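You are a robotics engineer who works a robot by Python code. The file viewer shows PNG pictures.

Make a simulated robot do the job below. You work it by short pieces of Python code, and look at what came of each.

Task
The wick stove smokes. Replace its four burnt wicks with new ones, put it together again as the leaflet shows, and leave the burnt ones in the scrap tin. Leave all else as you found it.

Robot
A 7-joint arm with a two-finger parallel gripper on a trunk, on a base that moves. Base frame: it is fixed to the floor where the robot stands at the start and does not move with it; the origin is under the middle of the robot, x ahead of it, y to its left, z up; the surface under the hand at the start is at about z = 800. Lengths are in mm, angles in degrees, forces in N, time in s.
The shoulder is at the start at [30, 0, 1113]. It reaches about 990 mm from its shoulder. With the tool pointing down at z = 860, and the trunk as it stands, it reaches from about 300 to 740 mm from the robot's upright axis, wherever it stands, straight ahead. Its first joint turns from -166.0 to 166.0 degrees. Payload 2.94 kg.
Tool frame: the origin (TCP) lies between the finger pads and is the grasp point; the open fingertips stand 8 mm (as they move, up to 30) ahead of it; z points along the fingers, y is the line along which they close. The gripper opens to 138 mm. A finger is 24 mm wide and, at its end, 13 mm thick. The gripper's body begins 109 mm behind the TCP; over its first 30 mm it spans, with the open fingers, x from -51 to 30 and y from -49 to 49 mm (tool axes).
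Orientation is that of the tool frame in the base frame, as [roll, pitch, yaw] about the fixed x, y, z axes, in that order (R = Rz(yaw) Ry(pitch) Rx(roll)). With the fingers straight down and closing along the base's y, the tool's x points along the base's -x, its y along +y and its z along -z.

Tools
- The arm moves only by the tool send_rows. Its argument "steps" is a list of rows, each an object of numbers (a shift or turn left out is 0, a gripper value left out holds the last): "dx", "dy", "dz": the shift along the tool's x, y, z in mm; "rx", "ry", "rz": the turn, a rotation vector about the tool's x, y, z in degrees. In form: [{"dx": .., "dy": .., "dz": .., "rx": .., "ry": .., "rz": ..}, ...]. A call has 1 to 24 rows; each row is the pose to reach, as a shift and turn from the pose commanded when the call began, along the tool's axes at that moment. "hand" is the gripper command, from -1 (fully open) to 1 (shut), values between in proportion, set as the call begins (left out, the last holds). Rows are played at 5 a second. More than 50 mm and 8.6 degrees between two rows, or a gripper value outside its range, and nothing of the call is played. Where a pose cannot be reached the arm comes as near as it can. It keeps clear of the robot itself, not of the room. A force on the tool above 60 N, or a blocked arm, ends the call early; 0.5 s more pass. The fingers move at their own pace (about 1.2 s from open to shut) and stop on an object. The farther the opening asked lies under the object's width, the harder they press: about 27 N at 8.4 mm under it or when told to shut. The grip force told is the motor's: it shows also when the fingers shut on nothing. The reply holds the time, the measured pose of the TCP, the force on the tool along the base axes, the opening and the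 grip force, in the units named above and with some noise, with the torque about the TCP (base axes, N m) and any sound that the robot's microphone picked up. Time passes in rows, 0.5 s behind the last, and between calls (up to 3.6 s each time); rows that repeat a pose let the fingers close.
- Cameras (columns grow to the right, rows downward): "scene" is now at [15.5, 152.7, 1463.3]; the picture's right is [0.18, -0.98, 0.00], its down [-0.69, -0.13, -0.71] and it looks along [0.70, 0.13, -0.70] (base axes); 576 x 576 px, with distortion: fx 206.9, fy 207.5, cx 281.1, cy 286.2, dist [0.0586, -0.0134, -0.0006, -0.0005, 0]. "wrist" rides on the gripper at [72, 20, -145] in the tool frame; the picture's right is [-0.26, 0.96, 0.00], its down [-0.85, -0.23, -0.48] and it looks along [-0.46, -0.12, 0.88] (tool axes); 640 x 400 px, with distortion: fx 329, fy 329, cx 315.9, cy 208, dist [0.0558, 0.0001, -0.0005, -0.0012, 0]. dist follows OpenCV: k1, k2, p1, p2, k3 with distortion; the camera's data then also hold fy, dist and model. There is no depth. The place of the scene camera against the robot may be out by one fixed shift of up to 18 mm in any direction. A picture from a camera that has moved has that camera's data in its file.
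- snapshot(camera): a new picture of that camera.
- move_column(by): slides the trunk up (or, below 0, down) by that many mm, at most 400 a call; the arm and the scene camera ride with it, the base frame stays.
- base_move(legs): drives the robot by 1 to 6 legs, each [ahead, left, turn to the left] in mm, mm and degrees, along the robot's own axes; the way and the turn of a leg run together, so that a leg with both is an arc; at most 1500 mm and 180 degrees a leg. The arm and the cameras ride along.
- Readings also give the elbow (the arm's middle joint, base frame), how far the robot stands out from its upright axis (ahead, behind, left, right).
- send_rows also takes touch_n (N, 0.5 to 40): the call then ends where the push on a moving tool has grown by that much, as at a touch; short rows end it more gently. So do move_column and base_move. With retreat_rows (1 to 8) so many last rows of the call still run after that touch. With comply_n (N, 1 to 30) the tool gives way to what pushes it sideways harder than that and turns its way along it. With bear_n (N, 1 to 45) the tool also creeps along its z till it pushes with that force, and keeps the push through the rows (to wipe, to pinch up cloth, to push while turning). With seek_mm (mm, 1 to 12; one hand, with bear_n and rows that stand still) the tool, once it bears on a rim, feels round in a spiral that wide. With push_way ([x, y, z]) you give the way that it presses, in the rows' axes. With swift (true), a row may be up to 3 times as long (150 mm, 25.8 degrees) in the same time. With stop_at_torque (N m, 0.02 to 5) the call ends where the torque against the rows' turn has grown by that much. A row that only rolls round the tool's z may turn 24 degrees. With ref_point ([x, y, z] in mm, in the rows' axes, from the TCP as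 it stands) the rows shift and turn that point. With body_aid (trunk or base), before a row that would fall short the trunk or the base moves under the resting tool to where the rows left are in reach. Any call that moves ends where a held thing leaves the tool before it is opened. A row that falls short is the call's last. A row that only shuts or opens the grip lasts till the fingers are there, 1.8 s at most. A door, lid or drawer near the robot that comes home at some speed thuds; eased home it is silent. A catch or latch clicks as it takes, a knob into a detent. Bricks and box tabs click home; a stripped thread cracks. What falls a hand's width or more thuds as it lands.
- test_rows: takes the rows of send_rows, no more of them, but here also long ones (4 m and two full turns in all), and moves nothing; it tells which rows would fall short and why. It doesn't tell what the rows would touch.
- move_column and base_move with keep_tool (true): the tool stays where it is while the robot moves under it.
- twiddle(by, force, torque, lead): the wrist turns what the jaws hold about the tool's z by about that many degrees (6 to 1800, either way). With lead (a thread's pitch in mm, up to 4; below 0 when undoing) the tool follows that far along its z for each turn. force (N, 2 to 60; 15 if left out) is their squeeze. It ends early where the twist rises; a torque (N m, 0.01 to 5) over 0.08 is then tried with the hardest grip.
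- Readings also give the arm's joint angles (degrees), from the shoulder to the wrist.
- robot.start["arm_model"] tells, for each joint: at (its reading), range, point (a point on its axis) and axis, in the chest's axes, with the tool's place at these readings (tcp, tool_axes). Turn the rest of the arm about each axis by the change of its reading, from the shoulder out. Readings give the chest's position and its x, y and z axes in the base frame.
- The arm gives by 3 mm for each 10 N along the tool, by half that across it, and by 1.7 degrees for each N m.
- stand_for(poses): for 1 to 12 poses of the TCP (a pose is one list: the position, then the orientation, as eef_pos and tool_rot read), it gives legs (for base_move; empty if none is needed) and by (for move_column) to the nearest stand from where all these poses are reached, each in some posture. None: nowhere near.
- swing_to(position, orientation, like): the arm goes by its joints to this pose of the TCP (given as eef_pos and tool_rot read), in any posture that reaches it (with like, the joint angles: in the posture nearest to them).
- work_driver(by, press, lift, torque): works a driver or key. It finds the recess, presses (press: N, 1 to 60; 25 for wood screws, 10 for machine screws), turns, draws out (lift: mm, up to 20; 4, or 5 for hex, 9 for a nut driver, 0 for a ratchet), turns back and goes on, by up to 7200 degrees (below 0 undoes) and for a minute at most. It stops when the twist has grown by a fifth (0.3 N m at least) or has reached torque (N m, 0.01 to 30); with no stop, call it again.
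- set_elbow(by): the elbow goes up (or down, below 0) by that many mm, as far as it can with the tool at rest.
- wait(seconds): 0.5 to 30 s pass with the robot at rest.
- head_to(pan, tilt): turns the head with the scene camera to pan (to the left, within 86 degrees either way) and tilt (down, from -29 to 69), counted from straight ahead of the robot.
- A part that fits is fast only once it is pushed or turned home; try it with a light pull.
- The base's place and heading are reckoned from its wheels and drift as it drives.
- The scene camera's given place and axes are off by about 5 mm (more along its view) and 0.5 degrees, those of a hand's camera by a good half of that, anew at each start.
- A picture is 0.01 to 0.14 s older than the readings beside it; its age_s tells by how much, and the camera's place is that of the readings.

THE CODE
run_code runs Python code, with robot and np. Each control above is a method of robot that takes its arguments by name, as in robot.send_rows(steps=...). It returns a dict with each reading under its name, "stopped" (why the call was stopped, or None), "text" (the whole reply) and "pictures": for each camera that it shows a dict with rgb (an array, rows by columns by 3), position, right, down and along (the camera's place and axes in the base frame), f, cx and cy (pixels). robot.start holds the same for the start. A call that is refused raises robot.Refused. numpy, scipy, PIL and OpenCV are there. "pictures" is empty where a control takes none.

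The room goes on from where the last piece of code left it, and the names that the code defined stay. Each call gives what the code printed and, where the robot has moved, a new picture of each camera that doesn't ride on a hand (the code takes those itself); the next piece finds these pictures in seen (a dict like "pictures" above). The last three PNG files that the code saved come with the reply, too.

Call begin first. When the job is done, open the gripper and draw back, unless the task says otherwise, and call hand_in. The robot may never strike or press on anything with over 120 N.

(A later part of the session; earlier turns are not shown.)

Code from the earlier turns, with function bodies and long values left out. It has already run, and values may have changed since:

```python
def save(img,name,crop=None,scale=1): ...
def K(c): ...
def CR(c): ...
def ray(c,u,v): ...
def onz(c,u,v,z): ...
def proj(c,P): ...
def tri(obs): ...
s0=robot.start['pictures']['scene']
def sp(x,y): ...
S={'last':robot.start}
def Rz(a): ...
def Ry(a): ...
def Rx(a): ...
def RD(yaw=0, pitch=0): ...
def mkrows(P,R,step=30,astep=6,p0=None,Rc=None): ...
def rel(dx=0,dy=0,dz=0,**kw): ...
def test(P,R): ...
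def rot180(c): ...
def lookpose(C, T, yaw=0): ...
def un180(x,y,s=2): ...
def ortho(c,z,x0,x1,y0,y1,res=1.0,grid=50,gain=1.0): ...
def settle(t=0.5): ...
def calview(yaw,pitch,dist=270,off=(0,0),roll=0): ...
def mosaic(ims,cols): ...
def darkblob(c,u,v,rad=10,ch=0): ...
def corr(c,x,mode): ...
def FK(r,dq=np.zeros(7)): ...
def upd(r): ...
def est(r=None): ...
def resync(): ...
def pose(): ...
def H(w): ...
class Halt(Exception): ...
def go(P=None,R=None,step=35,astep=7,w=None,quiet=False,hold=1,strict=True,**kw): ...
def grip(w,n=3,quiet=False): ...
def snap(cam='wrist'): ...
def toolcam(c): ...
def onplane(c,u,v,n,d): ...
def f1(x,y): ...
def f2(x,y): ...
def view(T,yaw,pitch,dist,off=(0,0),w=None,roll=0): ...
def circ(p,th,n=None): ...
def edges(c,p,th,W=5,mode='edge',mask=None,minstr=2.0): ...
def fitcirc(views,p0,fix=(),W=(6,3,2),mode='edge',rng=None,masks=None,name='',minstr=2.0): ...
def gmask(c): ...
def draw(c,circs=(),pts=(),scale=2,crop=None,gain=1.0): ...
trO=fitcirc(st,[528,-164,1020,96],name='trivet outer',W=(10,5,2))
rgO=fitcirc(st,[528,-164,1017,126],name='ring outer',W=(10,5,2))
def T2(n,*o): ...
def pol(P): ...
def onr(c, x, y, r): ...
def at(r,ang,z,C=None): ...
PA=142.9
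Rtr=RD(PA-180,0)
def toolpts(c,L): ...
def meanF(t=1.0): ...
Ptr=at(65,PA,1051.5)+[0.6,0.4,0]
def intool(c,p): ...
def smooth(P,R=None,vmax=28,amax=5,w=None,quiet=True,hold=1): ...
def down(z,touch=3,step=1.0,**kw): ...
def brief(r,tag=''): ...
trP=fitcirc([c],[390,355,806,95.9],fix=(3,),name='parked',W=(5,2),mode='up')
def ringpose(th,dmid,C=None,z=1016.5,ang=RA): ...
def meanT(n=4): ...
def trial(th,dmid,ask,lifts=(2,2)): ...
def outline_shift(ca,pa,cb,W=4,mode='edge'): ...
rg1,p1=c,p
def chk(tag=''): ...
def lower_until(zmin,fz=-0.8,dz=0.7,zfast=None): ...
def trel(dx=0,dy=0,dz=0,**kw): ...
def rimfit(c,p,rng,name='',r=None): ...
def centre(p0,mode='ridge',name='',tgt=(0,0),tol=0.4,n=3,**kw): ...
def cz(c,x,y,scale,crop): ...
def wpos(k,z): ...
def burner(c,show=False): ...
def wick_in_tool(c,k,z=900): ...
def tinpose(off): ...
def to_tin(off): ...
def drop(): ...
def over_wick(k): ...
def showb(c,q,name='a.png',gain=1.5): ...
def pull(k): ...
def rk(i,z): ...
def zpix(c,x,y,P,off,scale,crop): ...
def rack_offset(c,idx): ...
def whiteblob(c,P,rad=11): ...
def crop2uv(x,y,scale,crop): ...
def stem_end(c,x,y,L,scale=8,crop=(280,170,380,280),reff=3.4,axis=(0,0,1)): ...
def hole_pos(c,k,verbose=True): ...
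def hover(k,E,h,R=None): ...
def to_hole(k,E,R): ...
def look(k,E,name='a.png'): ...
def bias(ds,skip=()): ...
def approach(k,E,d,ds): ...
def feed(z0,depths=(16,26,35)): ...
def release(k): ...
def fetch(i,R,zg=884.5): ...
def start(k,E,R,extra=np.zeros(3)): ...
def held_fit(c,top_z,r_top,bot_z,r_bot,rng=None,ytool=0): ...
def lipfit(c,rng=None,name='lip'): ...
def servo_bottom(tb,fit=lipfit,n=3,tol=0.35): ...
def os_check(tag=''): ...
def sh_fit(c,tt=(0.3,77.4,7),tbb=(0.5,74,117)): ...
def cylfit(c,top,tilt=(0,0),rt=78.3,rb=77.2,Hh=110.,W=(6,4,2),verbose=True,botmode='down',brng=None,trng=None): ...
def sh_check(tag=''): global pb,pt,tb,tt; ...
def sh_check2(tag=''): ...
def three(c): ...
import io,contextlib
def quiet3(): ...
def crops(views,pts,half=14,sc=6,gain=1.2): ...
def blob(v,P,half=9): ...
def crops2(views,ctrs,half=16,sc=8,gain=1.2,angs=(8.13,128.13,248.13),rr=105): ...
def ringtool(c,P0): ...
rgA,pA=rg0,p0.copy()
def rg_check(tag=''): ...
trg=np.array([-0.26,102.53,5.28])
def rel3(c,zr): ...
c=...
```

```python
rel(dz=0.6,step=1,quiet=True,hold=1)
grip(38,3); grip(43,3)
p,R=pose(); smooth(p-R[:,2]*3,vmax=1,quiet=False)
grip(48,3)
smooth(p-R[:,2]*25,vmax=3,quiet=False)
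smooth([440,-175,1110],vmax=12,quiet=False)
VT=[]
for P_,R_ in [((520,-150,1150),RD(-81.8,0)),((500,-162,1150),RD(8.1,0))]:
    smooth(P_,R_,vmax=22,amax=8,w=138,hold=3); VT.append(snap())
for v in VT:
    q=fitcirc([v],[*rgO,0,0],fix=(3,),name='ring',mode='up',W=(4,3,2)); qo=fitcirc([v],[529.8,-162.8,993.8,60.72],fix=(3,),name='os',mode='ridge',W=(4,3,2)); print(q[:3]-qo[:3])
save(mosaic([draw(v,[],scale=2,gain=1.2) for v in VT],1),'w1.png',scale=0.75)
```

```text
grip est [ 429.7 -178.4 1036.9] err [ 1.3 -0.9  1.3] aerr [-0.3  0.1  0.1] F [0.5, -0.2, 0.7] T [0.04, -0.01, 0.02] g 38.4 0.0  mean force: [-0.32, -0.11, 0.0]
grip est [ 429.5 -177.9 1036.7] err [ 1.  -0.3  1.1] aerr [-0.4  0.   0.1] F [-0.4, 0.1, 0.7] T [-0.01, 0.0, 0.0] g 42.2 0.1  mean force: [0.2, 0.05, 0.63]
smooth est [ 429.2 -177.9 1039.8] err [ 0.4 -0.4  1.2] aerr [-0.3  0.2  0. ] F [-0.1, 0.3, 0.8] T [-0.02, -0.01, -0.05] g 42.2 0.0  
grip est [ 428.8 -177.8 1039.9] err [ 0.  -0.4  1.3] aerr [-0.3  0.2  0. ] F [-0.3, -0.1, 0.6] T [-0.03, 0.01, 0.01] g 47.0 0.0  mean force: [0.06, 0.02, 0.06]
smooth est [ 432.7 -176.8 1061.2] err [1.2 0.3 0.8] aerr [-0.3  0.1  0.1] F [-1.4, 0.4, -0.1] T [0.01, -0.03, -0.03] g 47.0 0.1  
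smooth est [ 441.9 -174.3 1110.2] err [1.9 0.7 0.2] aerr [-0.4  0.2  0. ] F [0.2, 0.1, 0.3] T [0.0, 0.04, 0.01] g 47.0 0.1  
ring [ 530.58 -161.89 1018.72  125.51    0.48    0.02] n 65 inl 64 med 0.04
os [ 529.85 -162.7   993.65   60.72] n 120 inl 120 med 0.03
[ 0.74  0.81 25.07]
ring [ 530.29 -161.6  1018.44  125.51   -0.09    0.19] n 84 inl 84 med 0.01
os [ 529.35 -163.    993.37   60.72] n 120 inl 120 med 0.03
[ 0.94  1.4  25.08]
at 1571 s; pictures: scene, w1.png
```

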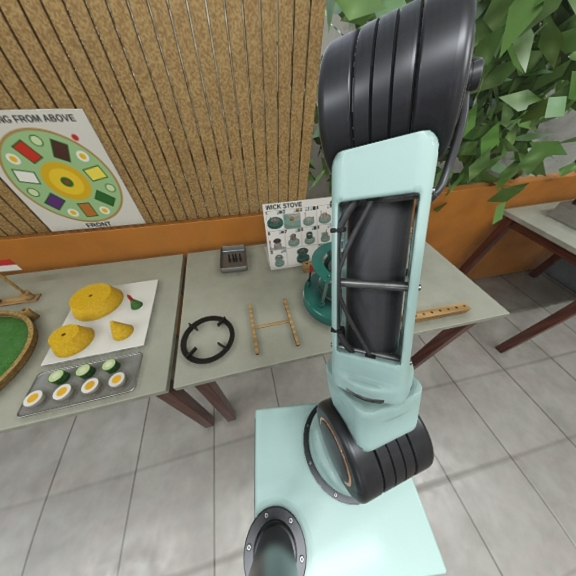

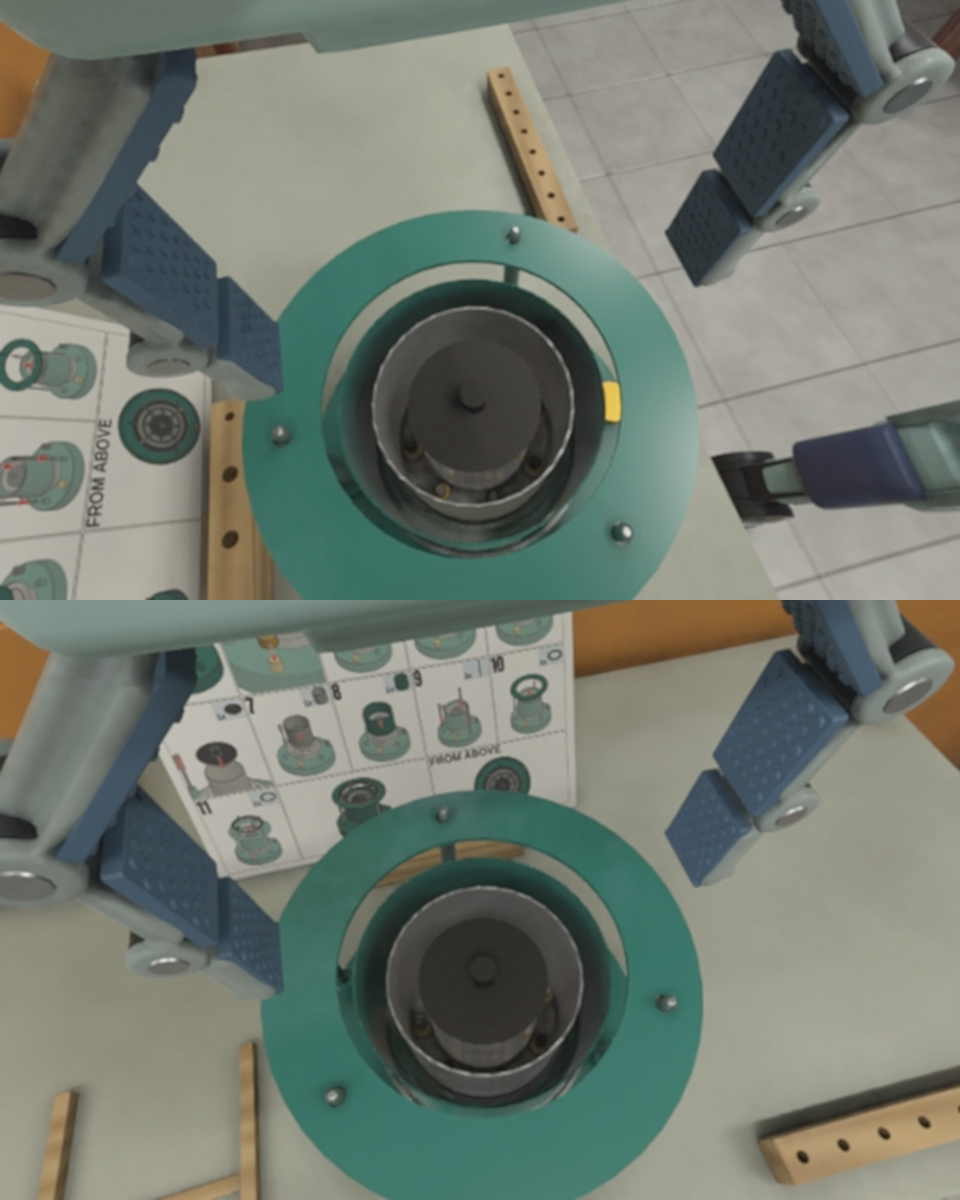

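```python
print(Ptr, Rtr, PA)
test([338.2,394.2,1100],Rtr)
smooth([420,150,1130],Rtr,vmax=28,amax=7,w=24)
smooth([338.2,394.2,1000],Rtr,vmax=28,quiet=False)
smooth([338.2,394.2,900],Rtr,vmax=18,quiet=False,hold=3)
c=snap(); q=fitcirc([c],trP,fix=(3,),name='tr',mode='up',W=(5,3,2)); print(c['tR'].T@(q[:3]-c['tp']))
save(draw(c,[q],pts=[at(r_,PA,q[2]+z_,q[:2]) for r_,z_ in ((65,0),(65,12))],scale=2,gain=1.6),'w1.png')
```

```text
[ 478.46 -122.89 1051.5 ] [[-0.8  0.6  0. ]
 [ 0.6  0.8  0. ]
 [ 0.   0.  -1. ]] 142.9
every row is in reach
smooth est [337.5 394.7 998.7] err [-0.7  0.5 -1.3] aerr [-0.2 -0.1  0.2] F [-0.5, -0.7, 0.2] T [0.0, -0.03, 0.0] g 24.5 0.1  
smooth est [335.8 394.8 898.6] err [-2.4  0.6 -1.4] aerr [-0.2 -0.1  0.2] F [-0.4, -0.3, -0.3] T [0.0, 0.02, 0.0] g 24.5 0.1  mean force: [0.24, 0.33, 0.17]
tr [390.23 357.09 807.86  95.9 ] n 100 inl 98 med 0.23
[-65.76   2.82  91.11]
at 1582 s; pictures: scene, w1.png
```

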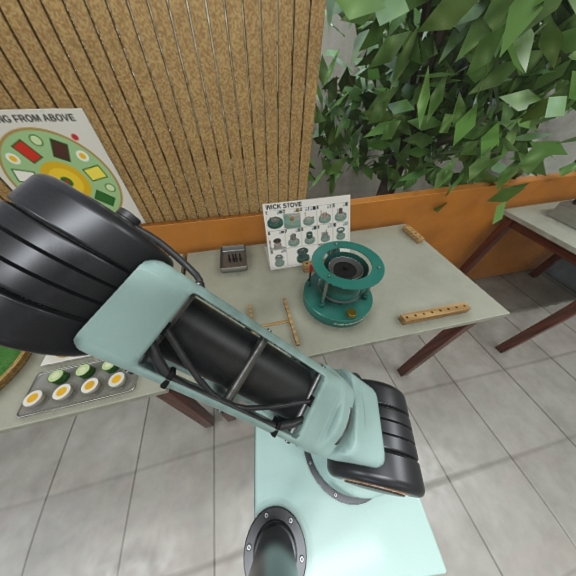

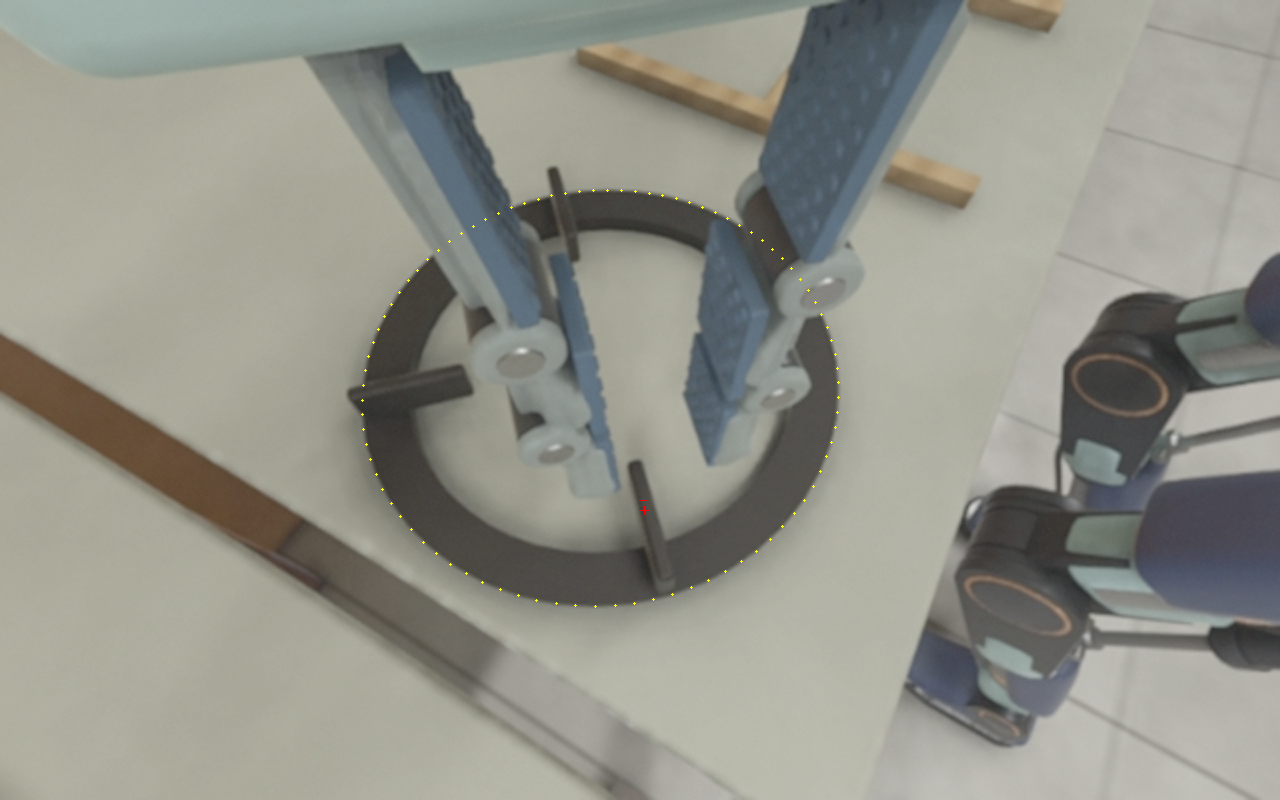

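```python
trel(-0.4,2.5,0,quiet=True,hold=1)
smooth([*pose()[0][:2],868],vmax=10,hold=2)
c,q,t=centre(trP,mode='up',name='tr',tgt=(-65.3,0),n=3,tol=0.6)
r=down(pose()[0][2]-(t[2]-31.6),touch=3,step=2); brief(r)
c,q,t=centre(trP,mode='up',name='tr',tgt=(-65.3,0),n=2,tol=0.7)
save(draw(c,[q],scale=2,gain=1.6),'w1.png')
```

```text
tr [391.2  355.64 807.66  95.9 ] n 98 inl 95 med 0.23
   in tool [-64.24   0.69  59.3 ]
tr [390.42 356.46 807.89  95.9 ] n 96 inl 96 med 0.24
   in tool [-65.38  -1.11  59.39]
tr [390.32 356.35 807.56  95.9 ] n 99 inl 96 med 0.22
   in tool [-65.7    0.29  58.26]
 est [337.9 395.1 839.6] err [-1.1 -1.1 -1.8] aerr [-0.2 -0.1  0.2] F [-0.5, -0.2, 0.5] T [-0.02, 0.01, -0.03] g 24.5 0.0  
tr [390.68 356.17 808.12  95.9 ] n 100 inl 93 med 0.23
   in tool [-65.42   0.87  31.86]
tr [390.52 356.46 808.1   95.9 ] n 100 inl 97 med 0.23
   in tool [-65.07  -0.49  31.9 ]
at 1589 s; pictures: scene, w1.png
```

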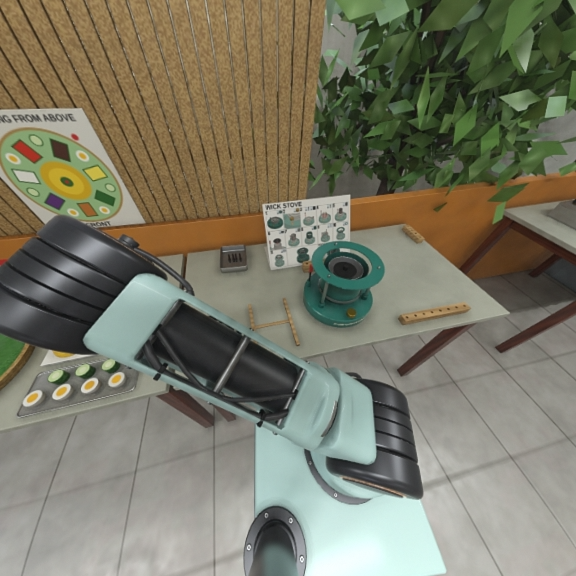

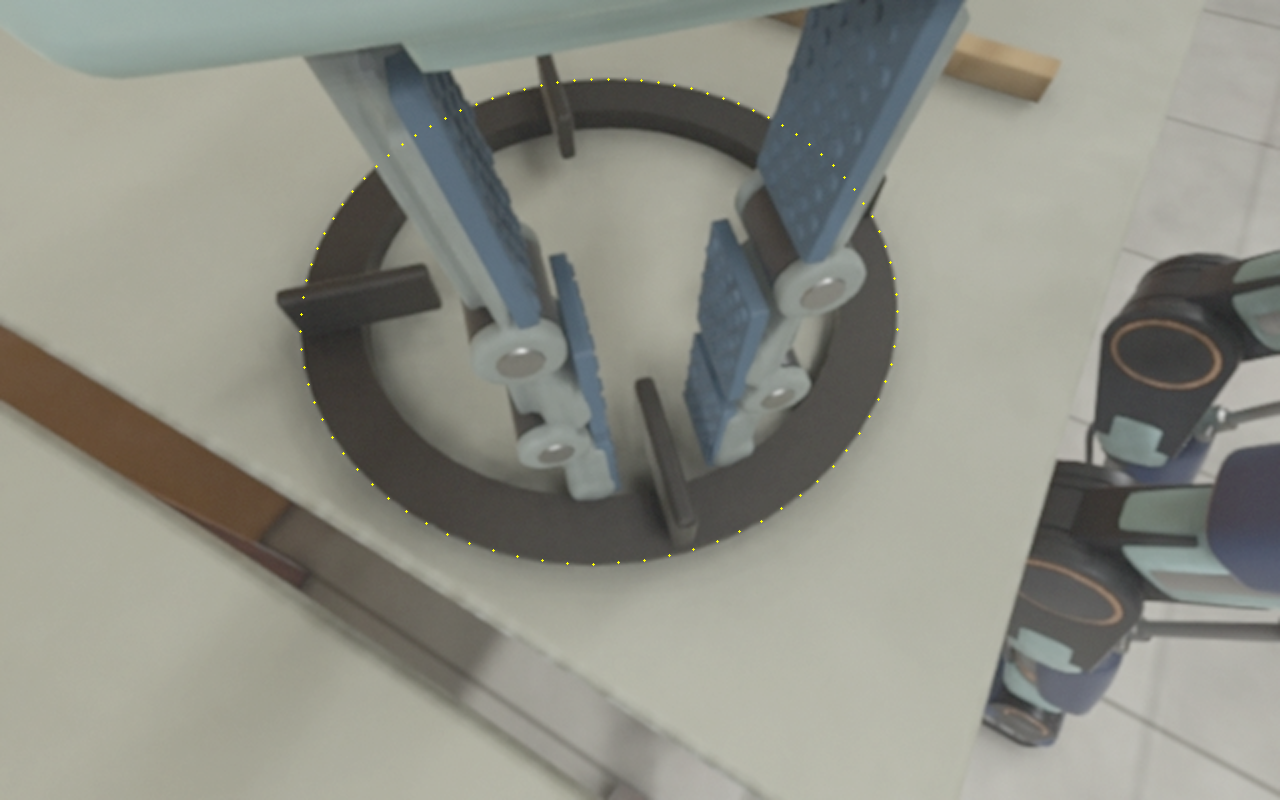

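```python
rel(dz=-0.7,step=1,quiet=True,hold=1)
grip(12,3); grip(0,5); print(meanT(2))
def tr_fit(c,t0=(-65.3,0,31.4)):
    q=fitcirc([c],[*(c['tp']+c['tR']@np.array(t0)),95.9,0,0],fix=(3,),name='tr',mode='up',W=(5,3,2)); t,n=intool(c,q); print('   in tool',t,n); return q,t
c=snap(); q,t=tr_fit(c)
z0=pose()[0][2]
for dz,v in ((5,1.2),(15,3),(40,6)):
    smooth([*pose()[0][:2],z0+dz],vmax=v); print(meanT(2),S['last']['grip_width']); c=snap(); q,t=tr_fit(c)
save(draw(c,[q],scale=2,gain=1.6),'w1.png')
```

```text
grip est [338.6 396.1 838.6] err [-1.  -0.8 -2. ] aerr [-0.2 -0.1  0.2] F [0.7, 0.3, -0.3] T [-0.03, -0.01, 0.0] g 12.3 0.1  mean force: [0.06, -0.03, 0.21]
grip est [338.9 395.6 838.3] err [-0.7 -1.2 -2.4] aerr [-0.1 -0.1  0. ] F [-0.2, 0.2, -0.2] T [0.01, 0.0, -0.03] g 6.1 26.6  mean force: [-0.19, -0.15, -0.08]
(array([-0.05,  0.  ,  0.4 ]), array([ 0.01, -0.01, -0.05]))
tr [390.66 356.05 807.68  95.9   -0.17  -0.34] n 96 inl 93 med 0.23
   in tool [-65.12  -0.13  31.09] [ 0.18 -0.1 ]
(array([ 0.2 , -0.1 , -3.05]), array([ 0.11,  0.14, -0.02])) 6.1
tr [390.51 357.33 810.96  95.9    0.04   0.05] n 96 inl 93 med 0.25
   in tool [-65.18  -0.02  31.1 ] [ 0.13 -0.1 ]
(array([ 0.1 ,  0.  , -3.05]), array([0.12, 0.17, 0.01])) 6.1
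tr [390.65 357.43 823.6   95.9   -0.29  -0.08] n 97 inl 94 med 0.23
   in tool [-65.24  -0.02  31.07] [ 0.05 -0.11]
(array([ 0.25,  0.45, -3.45]), array([0.1 , 0.16, 0.01])) 6.1
tr [390.53 356.89 848.2   95.9   -0.32  -0.13] n 96 inl 94 med 0.24
   in tool [-65.22   0.02  31.16] [ 0.1  -0.11]
at 1601 s; pictures: scene, w1.png
```

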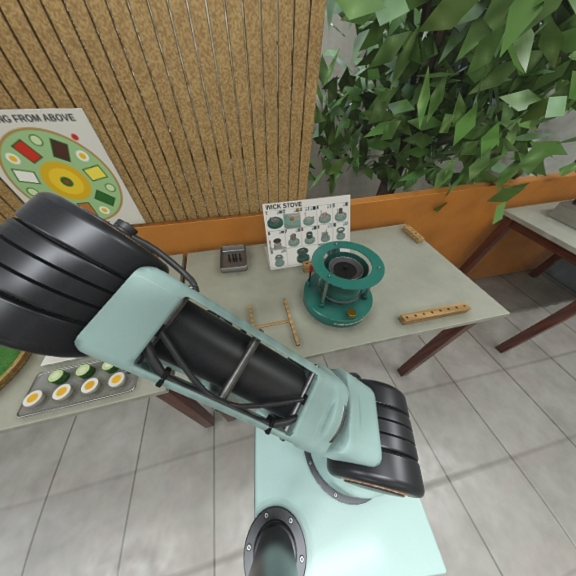

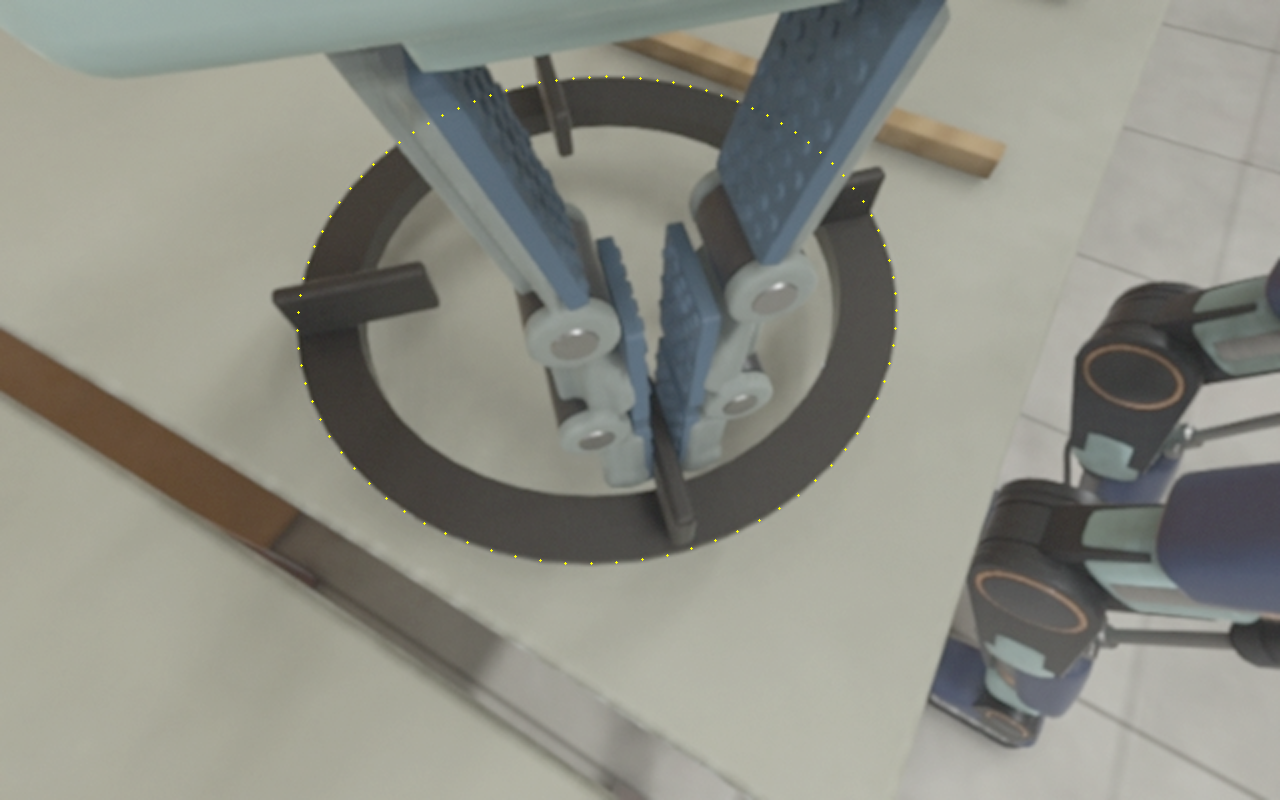

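```python
smooth([*pose()[0][:2],1100],vmax=12); c=snap(); q,t=tr_fit(c)
Pt=np.array([530.2,-162.0,1100])-Rtr@np.array([t[0],t[1],0]); print(Pt); test(Pt,Rtr)
smooth(Pt,vmax=13,quiet=False); c=snap(); q,t=tr_fit(c)
qg=fitcirc([c],[530.4,-161.8,1018.4,125.5],fix=(3,),name='ring',mode='up',W=(4,3,2)); print(qg[:3]-q[:3])
save(draw(c,[q,qg],scale=2,gain=1.3),'w1.png')
```

```text
tr [ 390.53  357.79 1067.28   95.9    -0.28   -0.17] n 93 inl 92 med 0.24
   in tool [-65.22  -0.02  31.2 ] [ 0.1  -0.18]
[ 478.19 -122.65 1100.  ]
every row is in reach
smooth est [ 478.7 -122.6 1099.7] err [ 0.5  0.  -0.3] aerr [-0.3  0.   0.2] F [-0.3, 0.4, -2.6] T [0.12, 0.15, -0.01] g 6.1 26.0  
tr [ 530.75 -162.22 1068.64   95.9    -0.15    0.07] n 98 inl 92 med 0.25
   in tool [-65.2   -0.07  31.17] [-0.16 -0.12]
ring [ 530.31 -163.   1018.    125.5 ] n 59 inl 41 med 0.25
[ -0.44  -0.78 -50.64]
at 1621 s; pictures: scene, w1.png
```

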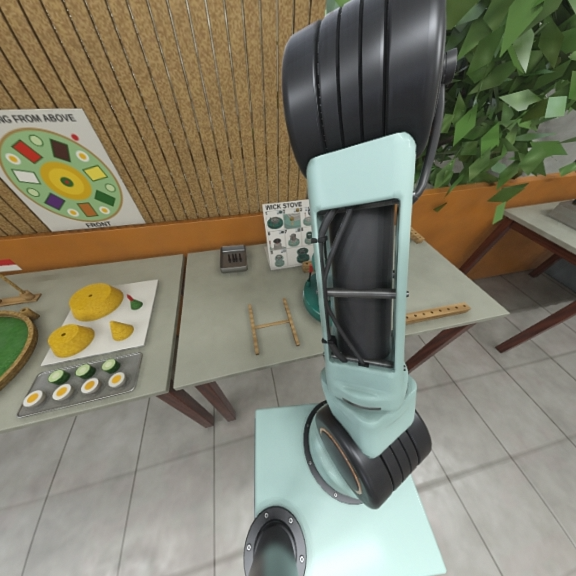

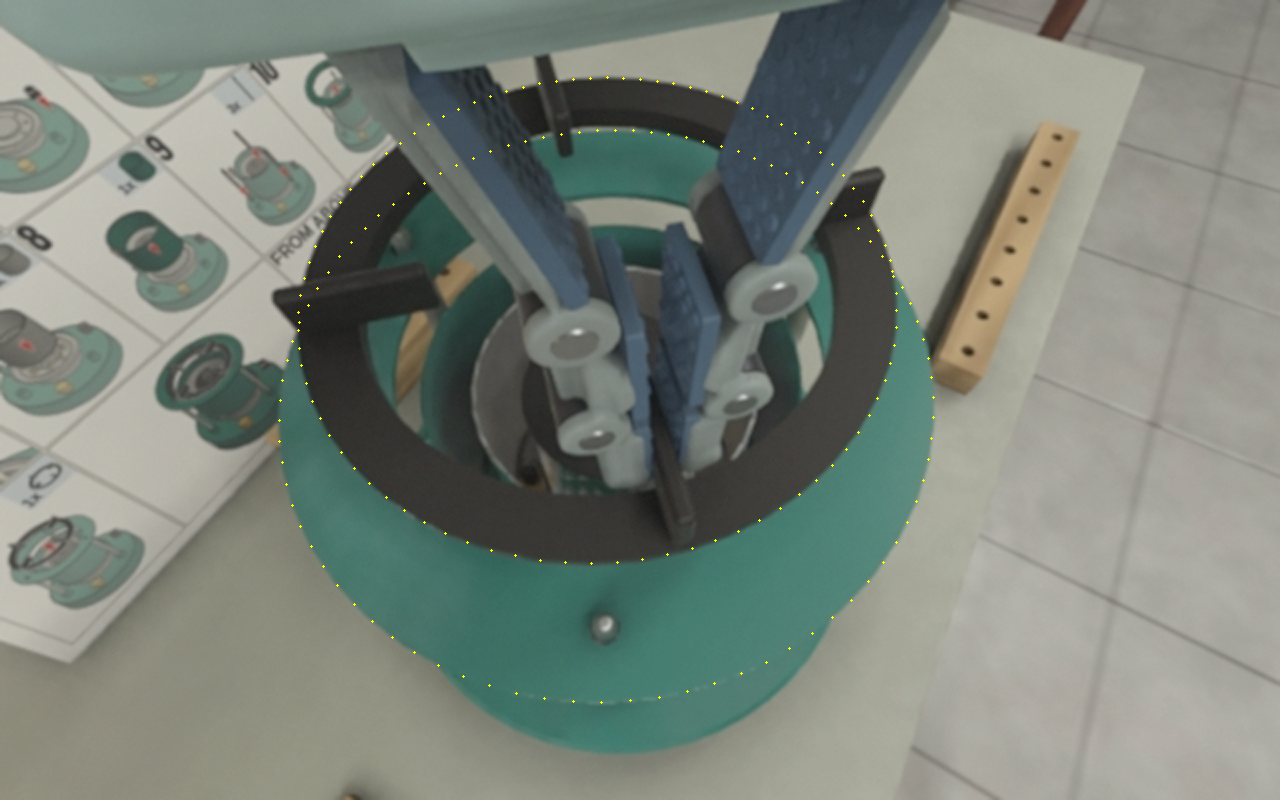

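```python
def tr_check():
    c=snap()
    with contextlib.redirect_stdout(io.StringIO()):
        q=fitcirc([c],[*(c['tp']+c['tR']@np.array([-65.2,0,31.2])),95.9],fix=(3,),mode='up',W=(3,2),minstr=1.5)
    qg=fitcirc([c],[530.4,-162.3,1018.2,125.5],fix=(3,),name='ring',mode='up',W=(4,3,2))
    T=c['tp']+c['tR']@np.array([-65.2,0,31.2])
    print('ring-support',qg[:3]-T,'(fit)',qg[:3]-q[:3],'cmd',pose()[0]); return c,q,qg,qg[:3]-T
smooth(pose()[0]+[-0.4,-0.6,-34],vmax=6,hold=2)
c,q,qg,d=tr_check()
smooth(pose()[0]+[0.7*d[0],0.7*d[1],-6],vmax=2,hold=2)
c,q,qg,d=tr_check()
save(draw(c,[q,qg],scale=2,gain=1.3),'w1.png')
```

```text
ring [ 530.71 -162.14 1018.45  125.5 ] n 81 inl 75 med 0.24
ring-support [ -0.65  -0.02 -16.78] (fit) [ -0.41  -0.13 -17.05] cmd [ 477.79 -123.25 1066.  ]
ring [ 530.13 -162.18 1018.52  125.5 ] n 80 inl 76 med 0.22
ring-support [ -0.5    0.17 -10.85] (fit) [ -0.13  -0.03 -11.19] cmd [ 477.34 -123.26 1060.  ]
at 1625 s; pictures: scene, w1.png
```

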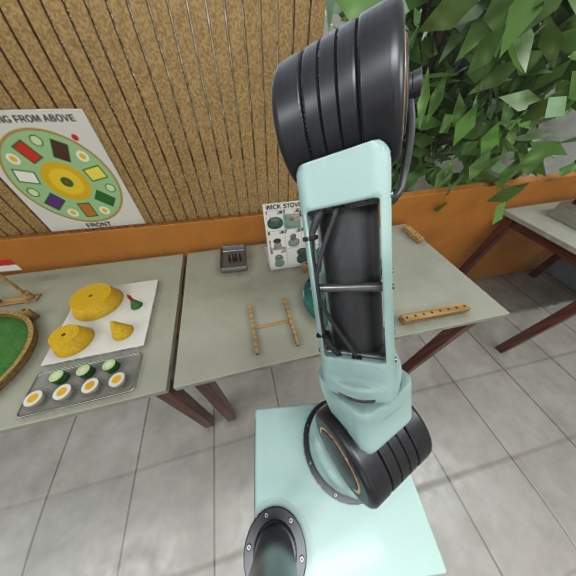

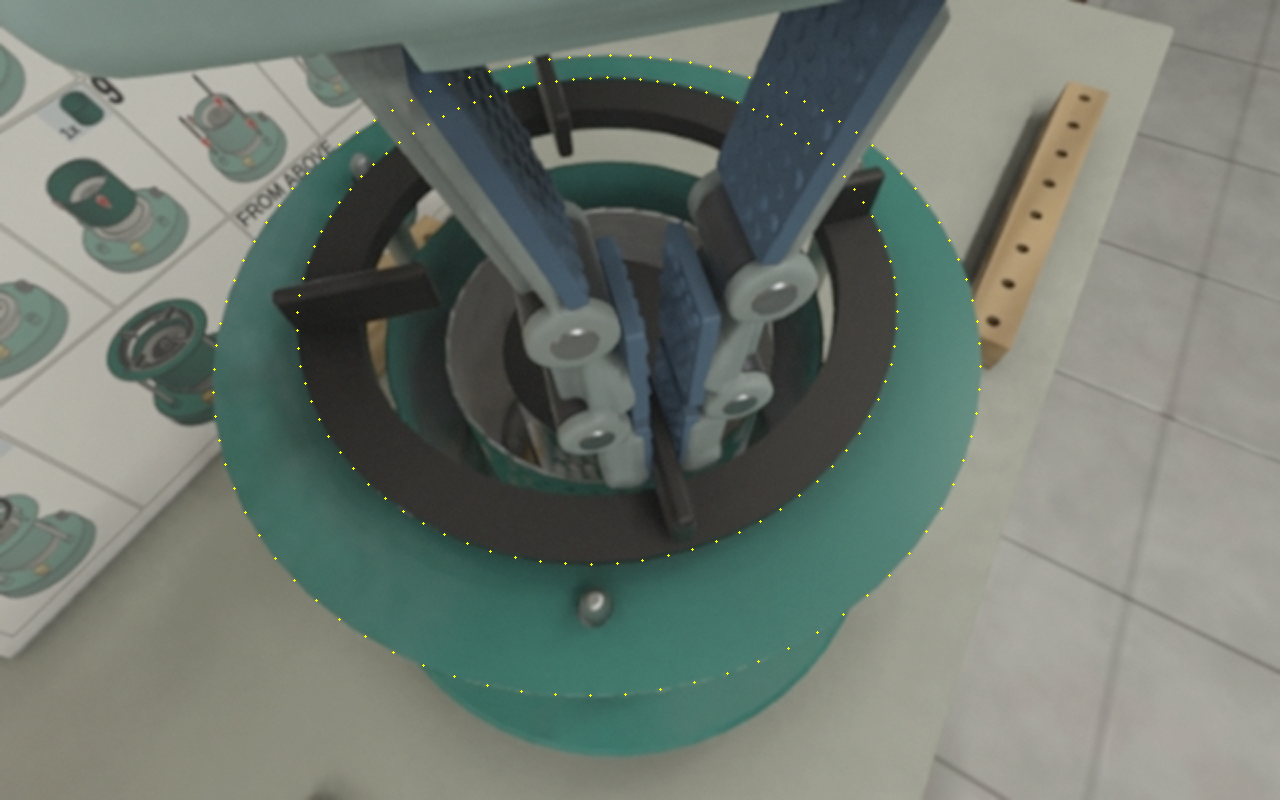

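```python
smooth(pose()[0]+[-0.3,-0.2,-2],vmax=1)
lower_until(1050,fz=-0.8,dz=0.8)
c,q,qg,d=tr_check()
```

```text
1057.2 1057.4 [ 0.15  0.   -3.2 ] [0.1  0.15 0.  ]
1056.4 1057.4 [ 0.25 -0.15 -2.4 ] [ 0.1   0.15 -0.02]
1055.6 1056.3 [ 0.85 -0.55 -3.  ] [0.11 0.15 0.  ]
1054.8 1055.1 [ 0.05 -0.5  -3.05] [0.1  0.15 0.02]
1054.0 1054.4 [ 0.25  0.25 -2.75] [0.08 0.15 0.01]
1053.2 1053.2 [-0.05 -0.05 -3.  ] [0.11 0.15 0.01]
1052.4 1053.2 [ 0.3  -0.05 -2.35] [0.1  0.14 0.  ]
1051.6 1052.3 [ 0.55  0.4  -2.6 ] [0.06 0.04 0.  ]
1050.8 1052.1 [-0.25  0.5   0.  ] [0.03 0.   0.02]
ring [ 530.63 -161.95 1018.19  125.5 ] n 78 inl 67 med 0.24
ring-support [ 0.53  0.36 -3.29] (fit) [ 0.73 -0.   -3.66] cmd [ 477.04 -123.46 1050.8 ]
at 1639 s; pictures: scene
```

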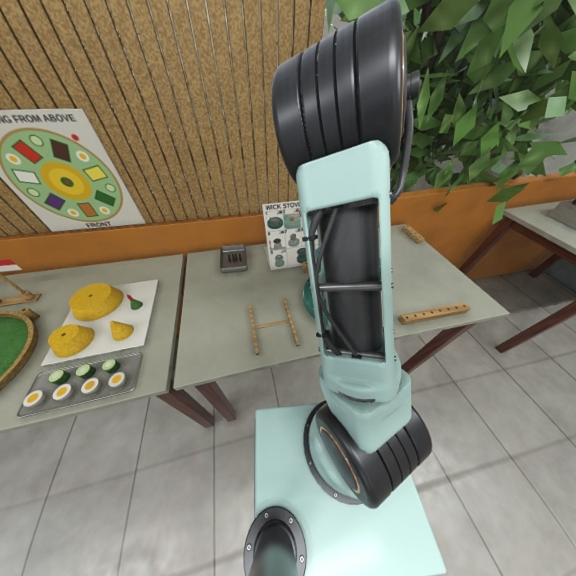

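```python
grip(9,3); grip(16,3)
smooth([*pose()[0][:2],1075],vmax=4,quiet=False)
smooth([*pose()[0][:2],1150],vmax=18,w=138,quiet=False)
VF=[]
for P_,R_ in [((500,-162,1160),RD(8.1,0)),((520,-150,1160),RD(-81.8,0))]:
    smooth(P_,R_,vmax=22,amax=8,hold=3); VF.append(snap())
for v in VF:
    qt=fitcirc([v],[*trO,0,0],fix=(3,),name='support',mode='up',W=(4,3,2))
    q=fitcirc([v],[*rgO,0,0],fix=(3,),name='ring',mode='up',W=(4,3,2)); qo=fitcirc([v],[529.8,-162.8,993.8,60.72],fix=(3,),name='os',mode='ridge',W=(4,3,2))
    qs=fitcirc([v],[530.3,-162.8,1003,78.3],fix=(3,),name='sh',mode='up',W=(3,2))
    print('support-ring',qt[:3]-q[:3],'ring-os',q[:3]-qo[:3])
save(mosaic([draw(v,[],scale=2,gain=1.3) for v in VF],1),'w1.png',scale=0.75)
```

```text
grip est [ 477.1 -122.5 1050.8] err [0.1 1.  0. ] aerr [-0.4 -0.2  0.2] F [0.1, -0.8, -0.6] T [0.01, 0.0, -0.01] g 8.0 0.0  mean force: [0.02, 0.04, 0.23]
grip est [ 477.1 -122.5 1050.8] err [0.1 1.  0. ] aerr [-0.4 -0.2  0.2] F [-0.2, 0.5, -0.2] T [0.02, 0.0, 0.0] g 16.2 0.0  mean force: [0.2, -0.16, 0.2]
smooth est [ 479.6 -123.4 1074.9] err [ 2.6  0.1 -0.1] aerr [-0.4 -0.2  0.2] F [0.5, 0.2, -0.6] T [-0.01, -0.01, 0.0] g 16.2 0.0  
smooth est [ 478.4 -122.3 1149.7] err [ 1.4  1.2 -0.3] aerr [-0.4  0.   0.2] F [-0.2, -0.4, -0.2] T [0.03, 0.03, -0.03] g 138.2 0.0  
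support [ 529.6  -162.16 1021.87   95.89   -0.05    0.24] n 117 inl 117 med 0.02
ring [ 529.98 -161.91 1018.66  125.51   -0.11    0.28] n 85 inl 84 med 0.03
os [ 529.03 -163.28  993.53   60.72] n 117 inl 116 med 0.02
sh [ 531.39 -162.58 1002.03   78.3 ] n 79 inl 75 med 0.22
support-ring [-0.38 -0.25  3.2 ] ring-os [ 0.95  1.36 25.14]
support [ 529.32 -162.68 1021.98   95.89    0.41    0.36] n 116 inl 112 med 0.04
ring [ 529.49 -162.68 1018.52  125.51    0.48   -0.08] n 69 inl 67 med 0.1
os [ 528.78 -163.47  993.42   60.72] n 117 inl 117 med 0.24
sh [ 528.97 -163.67 1002.23   78.3 ] n 77 inl 69 med 0.3
support-ring [-0.17  0.    3.47] ring-os [ 0.71  0.79 25.1 ]
at 1651 s; pictures: scene, w1.png
```

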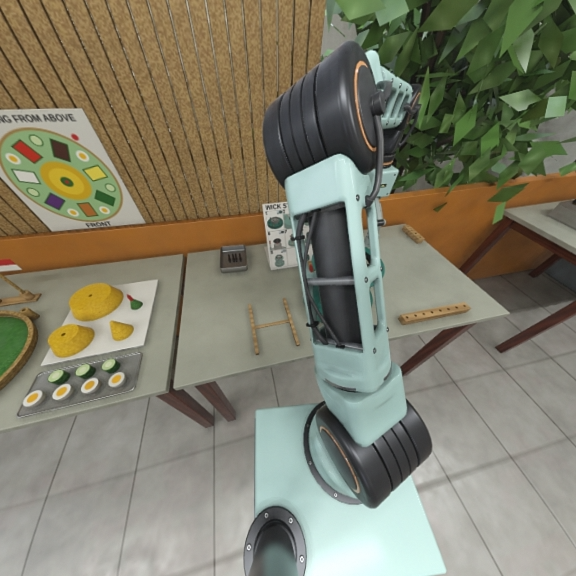

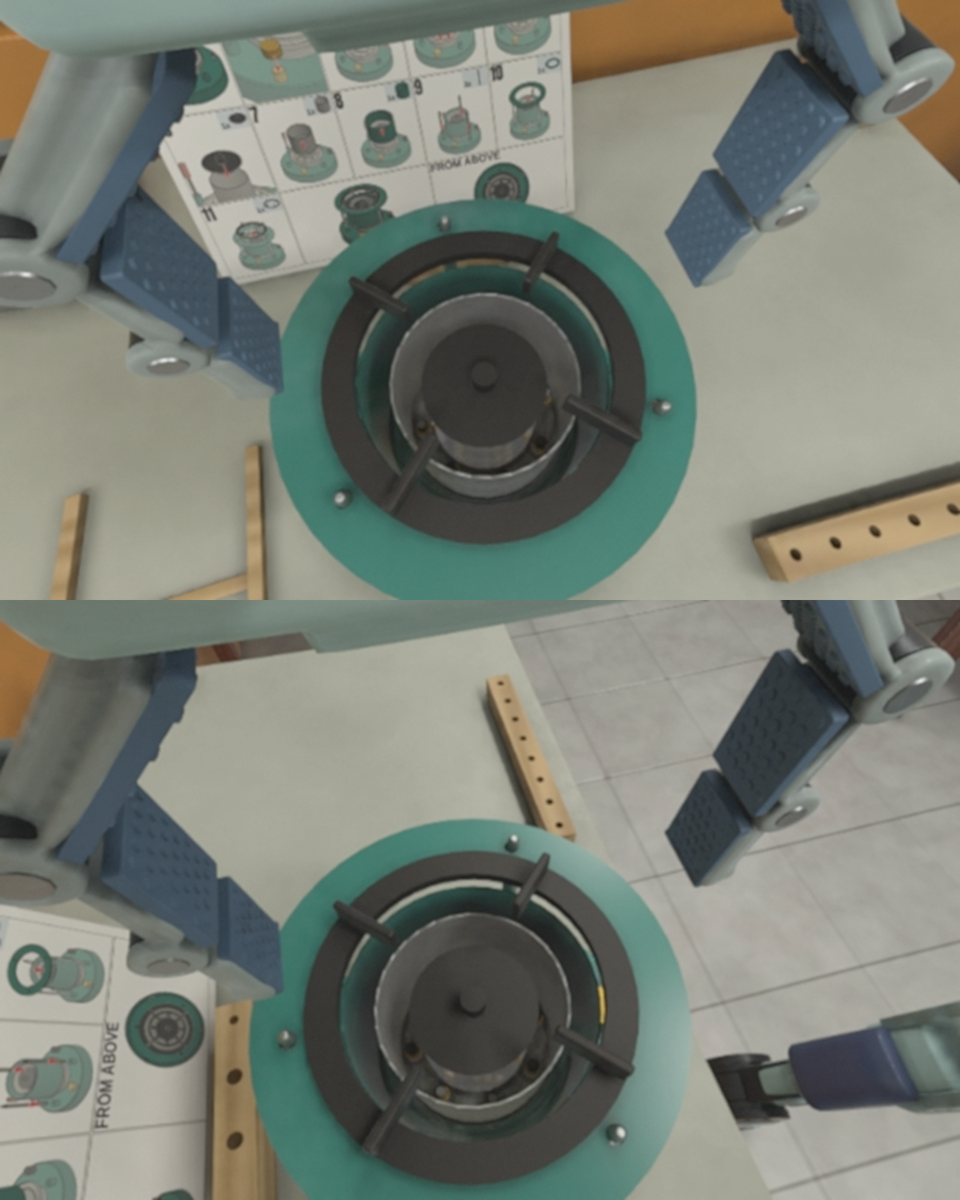

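```python
smooth([520,60,1160],RD(0,0),vmax=25,amax=8)
test([700,280,1000],RD(10,10))
smooth([700,280,1000],RD(10,10),vmax=25,amax=8,hold=3); ct=snap()
smooth([480,200,1050],RD(-70,0),vmax=25,amax=8)
smooth([480,150,1020],RD(-80,25),vmax=25,amax=6,hold=3); cs=snap()
save(mosaic([draw(ct,[],scale=2,gain=1.3),draw(cs,[],scale=2,gain=1.3)],1),'w1.png',scale=0.8)
print(robot.start.get('eef_pos'),robot.start.get('tool_rot'))
```

```text
every row is in reach
[322.0, -143.4, 1027.6] [179.9, 0.1, -179.9]
at 1666 s; pictures: scene, w1.png
```

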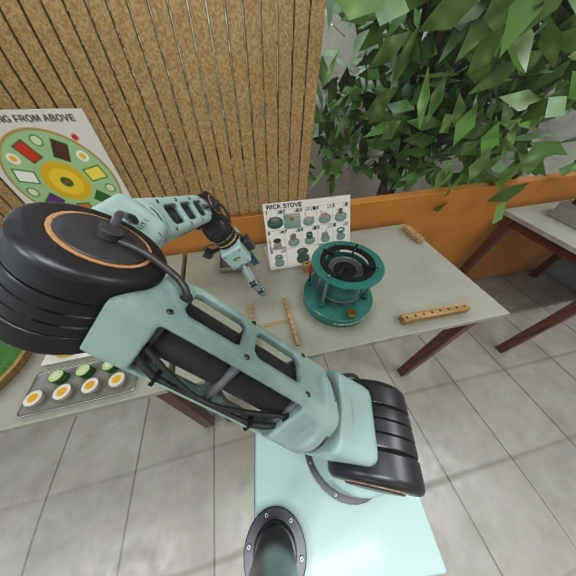

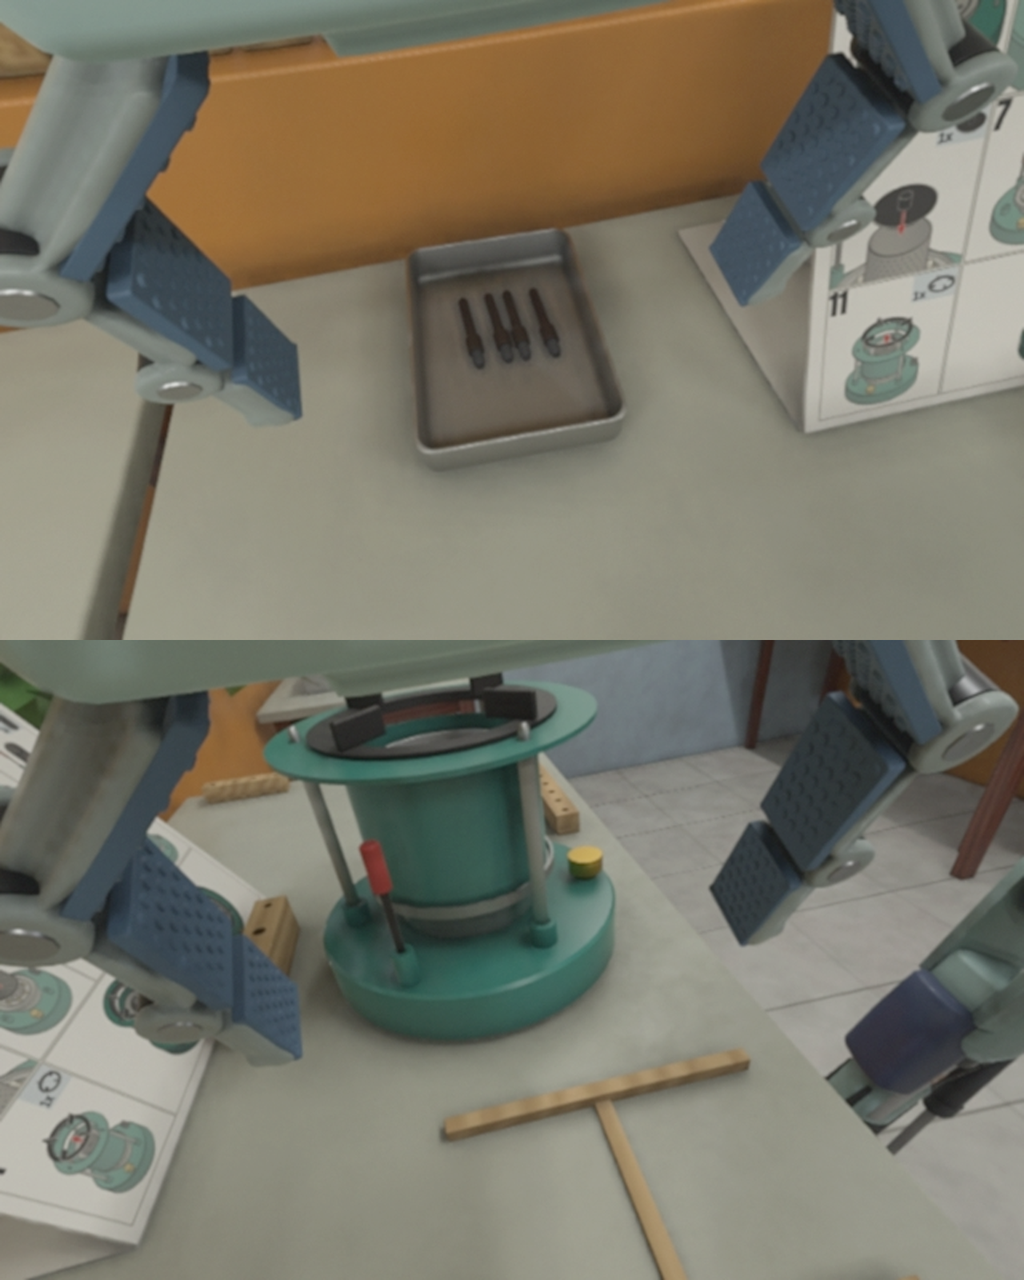

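```python
smooth([370,330,1080],RD(-20,0),vmax=25,amax=7,quiet=False)
robot.wait(seconds=2)
sc=snap('scene')
print(s0['position'],sc['position'])
A=np.asarray(s0['rgb']); B=np.asarray(sc['rgb'])
save(np.hstack([A,B]),'cmp.png',scale=1.4)
save(sc,'w1.png',crop=(190,170,500,380),scale=4)
```

```text
smooth est [ 368.9  329.7 1078.9] err [-1.1 -0.3 -1.1] aerr [-0.2 -0.2 -0. ] F [-0.6, 0.9, -0.3] T [0.0, 0.0, -0.01] g 138.2 0.0  
[  15.5  152.7 1463.3] [  12.9  126.9 1513.8]
at 1671 s; pictures: scene, cmp.png, w1.png
```

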